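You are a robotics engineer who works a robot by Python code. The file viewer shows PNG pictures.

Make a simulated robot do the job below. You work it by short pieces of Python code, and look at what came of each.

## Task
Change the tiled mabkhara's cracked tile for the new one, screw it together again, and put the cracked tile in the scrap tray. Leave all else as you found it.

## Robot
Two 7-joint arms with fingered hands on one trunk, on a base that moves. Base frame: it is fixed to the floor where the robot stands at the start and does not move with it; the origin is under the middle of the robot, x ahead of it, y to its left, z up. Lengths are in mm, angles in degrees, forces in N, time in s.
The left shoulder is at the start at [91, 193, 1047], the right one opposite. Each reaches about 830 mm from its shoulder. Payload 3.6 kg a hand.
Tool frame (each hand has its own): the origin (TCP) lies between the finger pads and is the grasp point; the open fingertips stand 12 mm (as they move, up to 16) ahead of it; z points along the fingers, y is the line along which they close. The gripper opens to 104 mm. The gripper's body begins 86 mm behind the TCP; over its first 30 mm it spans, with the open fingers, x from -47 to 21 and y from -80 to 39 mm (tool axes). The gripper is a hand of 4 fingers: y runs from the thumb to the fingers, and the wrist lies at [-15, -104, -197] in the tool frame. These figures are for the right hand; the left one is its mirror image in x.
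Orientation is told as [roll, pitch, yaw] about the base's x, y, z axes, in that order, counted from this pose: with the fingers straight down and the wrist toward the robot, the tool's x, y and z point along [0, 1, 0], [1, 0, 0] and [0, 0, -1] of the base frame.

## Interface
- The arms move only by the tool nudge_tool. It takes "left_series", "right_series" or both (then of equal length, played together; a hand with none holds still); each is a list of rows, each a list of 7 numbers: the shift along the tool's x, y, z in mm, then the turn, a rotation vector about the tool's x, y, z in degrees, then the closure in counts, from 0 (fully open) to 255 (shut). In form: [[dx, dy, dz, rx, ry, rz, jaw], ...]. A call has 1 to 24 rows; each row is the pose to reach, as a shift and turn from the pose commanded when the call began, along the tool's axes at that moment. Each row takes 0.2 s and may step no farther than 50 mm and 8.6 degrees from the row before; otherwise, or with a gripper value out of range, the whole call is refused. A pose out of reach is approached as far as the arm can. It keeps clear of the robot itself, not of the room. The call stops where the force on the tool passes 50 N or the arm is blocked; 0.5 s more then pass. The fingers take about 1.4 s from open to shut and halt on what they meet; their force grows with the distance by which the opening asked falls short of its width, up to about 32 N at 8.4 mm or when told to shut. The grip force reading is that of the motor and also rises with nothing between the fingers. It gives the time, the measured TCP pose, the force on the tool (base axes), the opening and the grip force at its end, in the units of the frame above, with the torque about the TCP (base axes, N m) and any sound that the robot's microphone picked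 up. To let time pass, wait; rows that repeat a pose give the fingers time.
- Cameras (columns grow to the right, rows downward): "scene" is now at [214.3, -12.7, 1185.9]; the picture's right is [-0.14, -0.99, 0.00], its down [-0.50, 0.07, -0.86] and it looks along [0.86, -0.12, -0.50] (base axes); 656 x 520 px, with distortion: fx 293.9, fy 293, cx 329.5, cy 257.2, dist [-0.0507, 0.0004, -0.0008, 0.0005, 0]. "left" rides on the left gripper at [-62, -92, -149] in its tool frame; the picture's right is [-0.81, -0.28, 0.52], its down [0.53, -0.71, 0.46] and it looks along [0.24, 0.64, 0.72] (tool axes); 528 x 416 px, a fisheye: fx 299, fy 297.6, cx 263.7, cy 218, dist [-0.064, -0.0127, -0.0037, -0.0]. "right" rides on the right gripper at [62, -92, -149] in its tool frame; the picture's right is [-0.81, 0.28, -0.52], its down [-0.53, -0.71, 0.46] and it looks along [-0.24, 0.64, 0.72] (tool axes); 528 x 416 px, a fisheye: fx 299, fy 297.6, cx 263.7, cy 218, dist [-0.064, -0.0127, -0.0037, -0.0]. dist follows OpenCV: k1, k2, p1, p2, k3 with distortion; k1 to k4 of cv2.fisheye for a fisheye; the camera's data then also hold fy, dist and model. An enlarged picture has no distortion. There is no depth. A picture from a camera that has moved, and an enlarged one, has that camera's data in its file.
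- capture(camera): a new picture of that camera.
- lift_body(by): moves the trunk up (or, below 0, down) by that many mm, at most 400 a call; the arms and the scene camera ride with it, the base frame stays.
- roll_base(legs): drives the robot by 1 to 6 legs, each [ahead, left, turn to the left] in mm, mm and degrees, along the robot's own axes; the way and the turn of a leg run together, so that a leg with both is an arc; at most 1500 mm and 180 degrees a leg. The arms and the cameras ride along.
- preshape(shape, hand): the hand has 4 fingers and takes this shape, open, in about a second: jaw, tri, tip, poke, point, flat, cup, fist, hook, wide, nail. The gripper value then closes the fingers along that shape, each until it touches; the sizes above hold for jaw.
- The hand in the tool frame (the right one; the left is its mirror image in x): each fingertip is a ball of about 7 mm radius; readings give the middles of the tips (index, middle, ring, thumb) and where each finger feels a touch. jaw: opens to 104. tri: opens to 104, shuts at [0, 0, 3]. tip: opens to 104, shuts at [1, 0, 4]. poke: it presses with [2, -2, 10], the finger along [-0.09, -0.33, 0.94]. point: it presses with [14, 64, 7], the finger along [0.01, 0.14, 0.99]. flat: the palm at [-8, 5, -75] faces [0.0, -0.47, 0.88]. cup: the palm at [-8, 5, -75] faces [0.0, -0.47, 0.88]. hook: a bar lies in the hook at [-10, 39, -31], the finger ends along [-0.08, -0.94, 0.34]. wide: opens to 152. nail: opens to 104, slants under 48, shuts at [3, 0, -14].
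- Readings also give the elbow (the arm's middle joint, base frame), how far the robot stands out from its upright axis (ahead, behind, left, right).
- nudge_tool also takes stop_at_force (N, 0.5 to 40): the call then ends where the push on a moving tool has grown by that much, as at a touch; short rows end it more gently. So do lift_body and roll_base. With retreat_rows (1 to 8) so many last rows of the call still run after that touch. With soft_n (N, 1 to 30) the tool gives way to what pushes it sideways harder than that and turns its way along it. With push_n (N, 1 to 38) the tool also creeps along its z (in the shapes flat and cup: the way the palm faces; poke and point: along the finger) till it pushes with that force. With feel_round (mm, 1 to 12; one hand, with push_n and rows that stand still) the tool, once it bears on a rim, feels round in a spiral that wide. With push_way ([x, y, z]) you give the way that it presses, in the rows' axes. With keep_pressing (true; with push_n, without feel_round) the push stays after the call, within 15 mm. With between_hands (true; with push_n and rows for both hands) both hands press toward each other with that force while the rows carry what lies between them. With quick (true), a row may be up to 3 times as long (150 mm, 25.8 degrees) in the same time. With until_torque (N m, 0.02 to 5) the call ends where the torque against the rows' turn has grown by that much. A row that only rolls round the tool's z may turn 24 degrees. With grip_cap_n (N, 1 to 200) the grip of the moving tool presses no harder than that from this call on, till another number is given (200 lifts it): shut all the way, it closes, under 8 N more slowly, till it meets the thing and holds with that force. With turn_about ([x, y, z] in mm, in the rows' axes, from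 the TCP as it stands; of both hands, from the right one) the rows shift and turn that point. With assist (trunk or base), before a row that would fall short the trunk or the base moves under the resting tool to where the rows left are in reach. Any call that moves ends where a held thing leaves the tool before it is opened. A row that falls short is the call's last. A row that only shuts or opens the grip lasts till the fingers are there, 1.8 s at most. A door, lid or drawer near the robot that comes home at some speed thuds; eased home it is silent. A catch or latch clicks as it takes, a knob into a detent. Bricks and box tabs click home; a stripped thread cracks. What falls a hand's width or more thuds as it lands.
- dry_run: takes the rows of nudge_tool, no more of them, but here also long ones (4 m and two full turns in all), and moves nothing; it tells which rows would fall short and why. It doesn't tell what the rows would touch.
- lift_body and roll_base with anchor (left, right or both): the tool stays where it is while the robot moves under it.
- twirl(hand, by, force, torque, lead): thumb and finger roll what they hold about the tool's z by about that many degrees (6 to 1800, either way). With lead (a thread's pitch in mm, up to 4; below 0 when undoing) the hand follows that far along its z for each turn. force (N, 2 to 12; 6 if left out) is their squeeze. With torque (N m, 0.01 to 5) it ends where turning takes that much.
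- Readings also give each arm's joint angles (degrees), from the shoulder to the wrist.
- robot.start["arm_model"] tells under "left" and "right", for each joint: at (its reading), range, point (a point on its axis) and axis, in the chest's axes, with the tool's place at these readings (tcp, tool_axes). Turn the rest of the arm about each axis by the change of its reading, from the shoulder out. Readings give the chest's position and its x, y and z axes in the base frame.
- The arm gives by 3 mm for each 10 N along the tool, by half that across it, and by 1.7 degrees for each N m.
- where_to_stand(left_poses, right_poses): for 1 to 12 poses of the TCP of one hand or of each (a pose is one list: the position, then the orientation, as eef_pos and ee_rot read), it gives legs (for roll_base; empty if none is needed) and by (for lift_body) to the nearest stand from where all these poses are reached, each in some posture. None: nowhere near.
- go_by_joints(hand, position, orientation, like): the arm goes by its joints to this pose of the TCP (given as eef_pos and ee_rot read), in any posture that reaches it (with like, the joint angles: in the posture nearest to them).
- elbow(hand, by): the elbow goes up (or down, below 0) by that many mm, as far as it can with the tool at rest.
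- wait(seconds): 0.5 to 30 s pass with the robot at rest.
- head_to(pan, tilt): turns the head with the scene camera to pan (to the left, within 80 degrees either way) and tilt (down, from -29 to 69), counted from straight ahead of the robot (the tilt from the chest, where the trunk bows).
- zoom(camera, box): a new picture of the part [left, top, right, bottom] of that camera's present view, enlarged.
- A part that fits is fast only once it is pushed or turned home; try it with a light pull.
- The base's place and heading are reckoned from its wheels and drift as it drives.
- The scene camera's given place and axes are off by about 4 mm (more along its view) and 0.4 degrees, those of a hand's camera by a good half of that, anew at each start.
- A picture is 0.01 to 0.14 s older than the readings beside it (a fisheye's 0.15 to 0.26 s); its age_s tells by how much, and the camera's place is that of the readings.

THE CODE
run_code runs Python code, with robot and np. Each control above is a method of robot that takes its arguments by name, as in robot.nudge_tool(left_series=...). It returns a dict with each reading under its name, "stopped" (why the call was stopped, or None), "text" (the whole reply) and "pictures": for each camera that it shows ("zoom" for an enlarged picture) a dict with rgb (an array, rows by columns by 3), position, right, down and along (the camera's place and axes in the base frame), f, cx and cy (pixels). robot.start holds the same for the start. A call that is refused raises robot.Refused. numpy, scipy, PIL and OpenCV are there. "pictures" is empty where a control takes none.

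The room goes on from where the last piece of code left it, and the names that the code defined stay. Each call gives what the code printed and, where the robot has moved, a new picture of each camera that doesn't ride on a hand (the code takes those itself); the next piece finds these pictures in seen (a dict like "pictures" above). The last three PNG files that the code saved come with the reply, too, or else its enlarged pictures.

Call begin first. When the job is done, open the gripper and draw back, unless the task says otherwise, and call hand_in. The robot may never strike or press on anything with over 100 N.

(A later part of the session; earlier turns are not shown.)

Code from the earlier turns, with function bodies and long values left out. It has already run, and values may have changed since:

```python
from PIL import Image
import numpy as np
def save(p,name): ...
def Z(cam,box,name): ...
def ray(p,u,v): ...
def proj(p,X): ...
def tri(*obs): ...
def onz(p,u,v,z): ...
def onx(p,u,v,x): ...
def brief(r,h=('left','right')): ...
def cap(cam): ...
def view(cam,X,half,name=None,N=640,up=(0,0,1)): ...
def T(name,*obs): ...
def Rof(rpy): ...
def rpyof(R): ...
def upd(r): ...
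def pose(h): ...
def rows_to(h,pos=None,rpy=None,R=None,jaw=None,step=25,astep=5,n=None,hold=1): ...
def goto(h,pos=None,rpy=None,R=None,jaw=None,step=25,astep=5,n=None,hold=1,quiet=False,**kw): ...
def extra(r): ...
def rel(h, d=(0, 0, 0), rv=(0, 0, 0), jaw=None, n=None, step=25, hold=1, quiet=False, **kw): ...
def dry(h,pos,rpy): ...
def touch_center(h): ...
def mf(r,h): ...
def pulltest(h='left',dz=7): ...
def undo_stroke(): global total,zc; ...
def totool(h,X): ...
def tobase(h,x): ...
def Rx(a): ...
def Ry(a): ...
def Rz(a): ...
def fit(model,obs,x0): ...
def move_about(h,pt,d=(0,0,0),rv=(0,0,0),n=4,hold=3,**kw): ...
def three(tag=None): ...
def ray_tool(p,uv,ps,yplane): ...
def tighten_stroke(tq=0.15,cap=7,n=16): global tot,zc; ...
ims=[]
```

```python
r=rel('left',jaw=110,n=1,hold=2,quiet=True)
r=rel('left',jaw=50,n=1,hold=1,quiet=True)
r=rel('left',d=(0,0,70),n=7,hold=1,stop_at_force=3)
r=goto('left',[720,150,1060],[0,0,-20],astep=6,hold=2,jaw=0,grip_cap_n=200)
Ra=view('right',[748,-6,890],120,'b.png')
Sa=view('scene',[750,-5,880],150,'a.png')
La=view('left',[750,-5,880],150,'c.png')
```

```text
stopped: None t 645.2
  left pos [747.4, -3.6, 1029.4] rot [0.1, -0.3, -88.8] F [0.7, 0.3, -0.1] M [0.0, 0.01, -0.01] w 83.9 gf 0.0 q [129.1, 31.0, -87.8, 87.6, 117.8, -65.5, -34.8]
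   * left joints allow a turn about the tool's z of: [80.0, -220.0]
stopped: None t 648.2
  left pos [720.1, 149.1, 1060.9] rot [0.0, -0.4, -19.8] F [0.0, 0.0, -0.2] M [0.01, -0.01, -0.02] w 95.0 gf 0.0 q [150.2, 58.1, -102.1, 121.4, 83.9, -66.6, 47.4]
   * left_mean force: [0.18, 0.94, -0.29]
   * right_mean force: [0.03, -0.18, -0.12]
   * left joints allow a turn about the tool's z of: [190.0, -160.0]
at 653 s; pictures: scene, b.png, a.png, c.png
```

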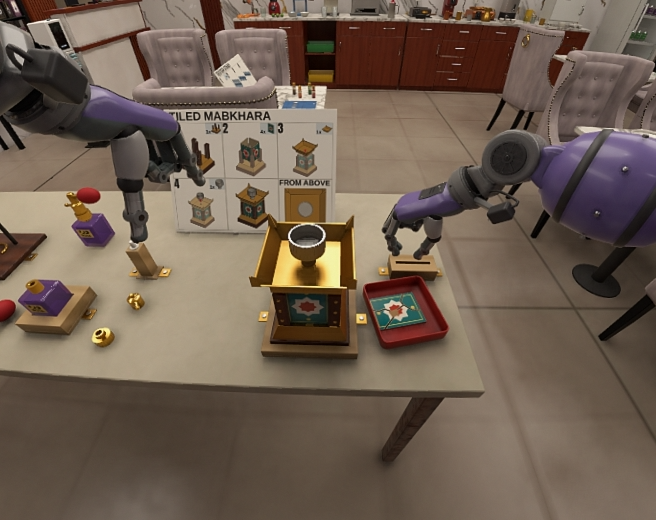

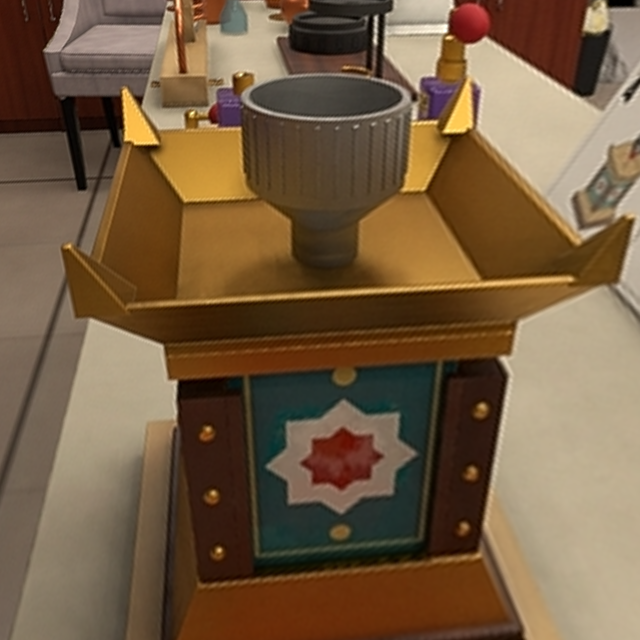

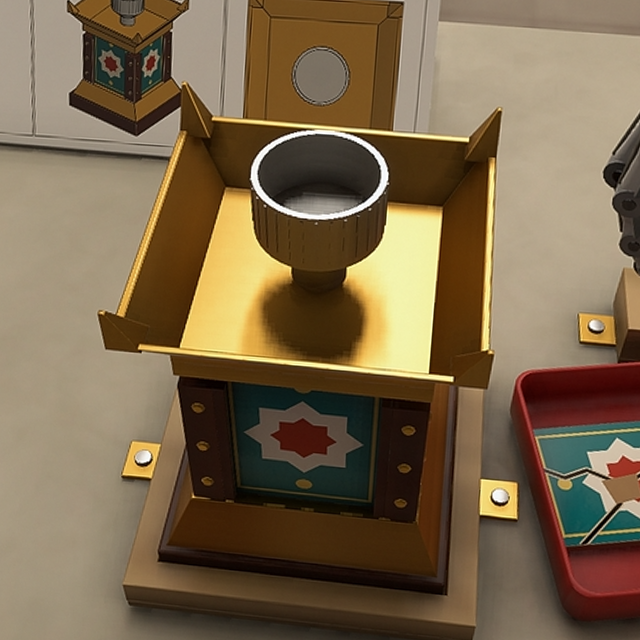

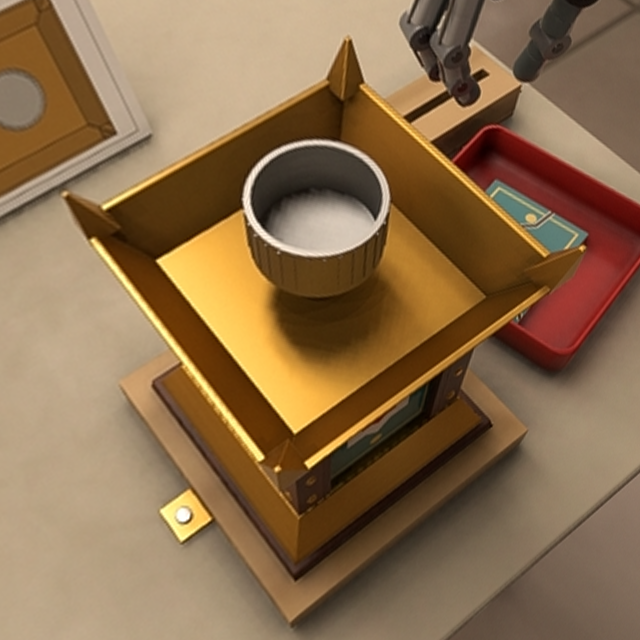

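```python
r=rel('right',d=(-10,-20,110),n=6,hold=0,quiet=True)
r=goto('right',[660,-220,1090],[0,0,10],astep=6,hold=2,jaw=0,grip_cap_n=200)
r=upd(robot.preshape(shape='jaw',hand='right'))
r=goto('left',[670,220,1090],[0,0,-15],hold=2,jaw=0)
r=upd(robot.preshape(shape='jaw',hand='left'))
r=upd(robot.wait(seconds=2)); brief(r)
Sa=view('scene',[760,-80,850],200,'a.png')
```

```text
stopped: None t 659.3
  right pos [661.8, -221.7, 1089.8] rot [0.0, -0.3, 10.1] F [-0.5, -0.1, 0.3] M [0.0, -0.03, -0.02] w 101.8 gf 0.2 q [135.6, 72.6, -75.8, 131.2, 84.8, -84.4, 49.5]
   * left_mean force: [-0.17, -0.15, -0.3]
   * right_mean force: [0.04, 0.32, -0.15]
   * right joints allow a turn about the tool's z of: [130.0, -200.0]
stopped: None t 662.4
  left pos [669.9, 219.1, 1089.8] rot [-0.1, -0.1, -15.3] F [-0.4, 0.3, 0.6] M [0.01, 0.03, 0.0] w 95.0 gf 0.0 q [149.3, 73.4, -92.3, 128.6, 88.4, -77.1, 42.5]
   * left_mean force: [-0.46, 0.27, -0.1]
   * right_mean force: [0.24, 0.04, 0.15]
   * left joints allow a turn about the tool's z of: [200.0, -140.0]
stopped: None t 665.8
  left pos [669.8, 219.1, 1089.8] rot [-0.1, -0.1, -15.3] F [0.1, -0.7, -0.1] M [-0.05, 0.04, 0.01] w 99.2 gf 0.1 q [149.3, 73.3, -92.3, 128.6, 88.4, -77.1, 42.5]
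  right pos [662.0, -221.5, 1089.6] rot [0.1, -0.1, 10.3] F [0.3, 0.3, 0.0] M [0.01, -0.01, -0.03] w 99.3 gf 0.0 q [135.7, 72.5, -75.8, 131.1, 85.0, -84.5, 49.3]
at 666 s; pictures: scene, a.png
```

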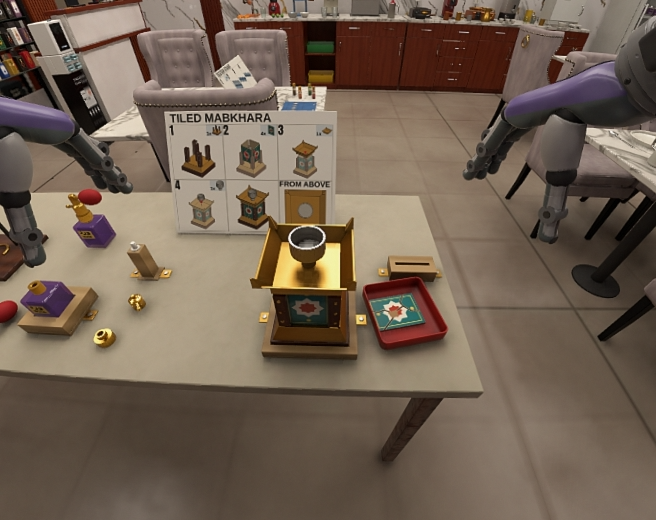

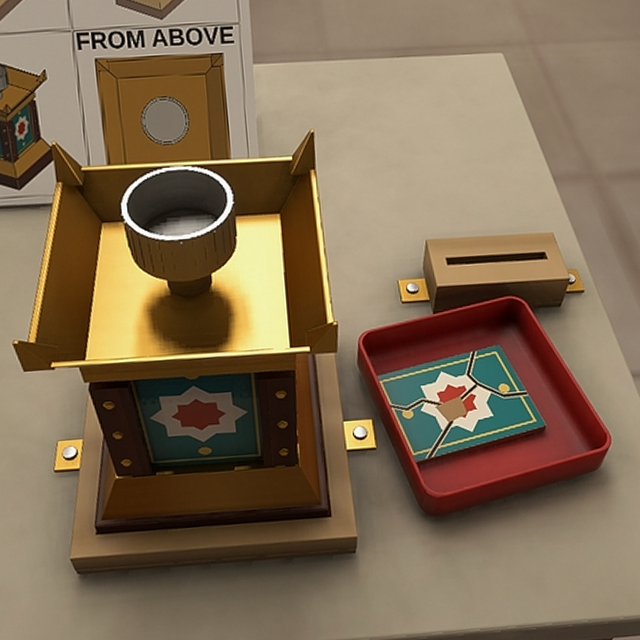

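Request:
hand_in()

```text
Handed in.
```

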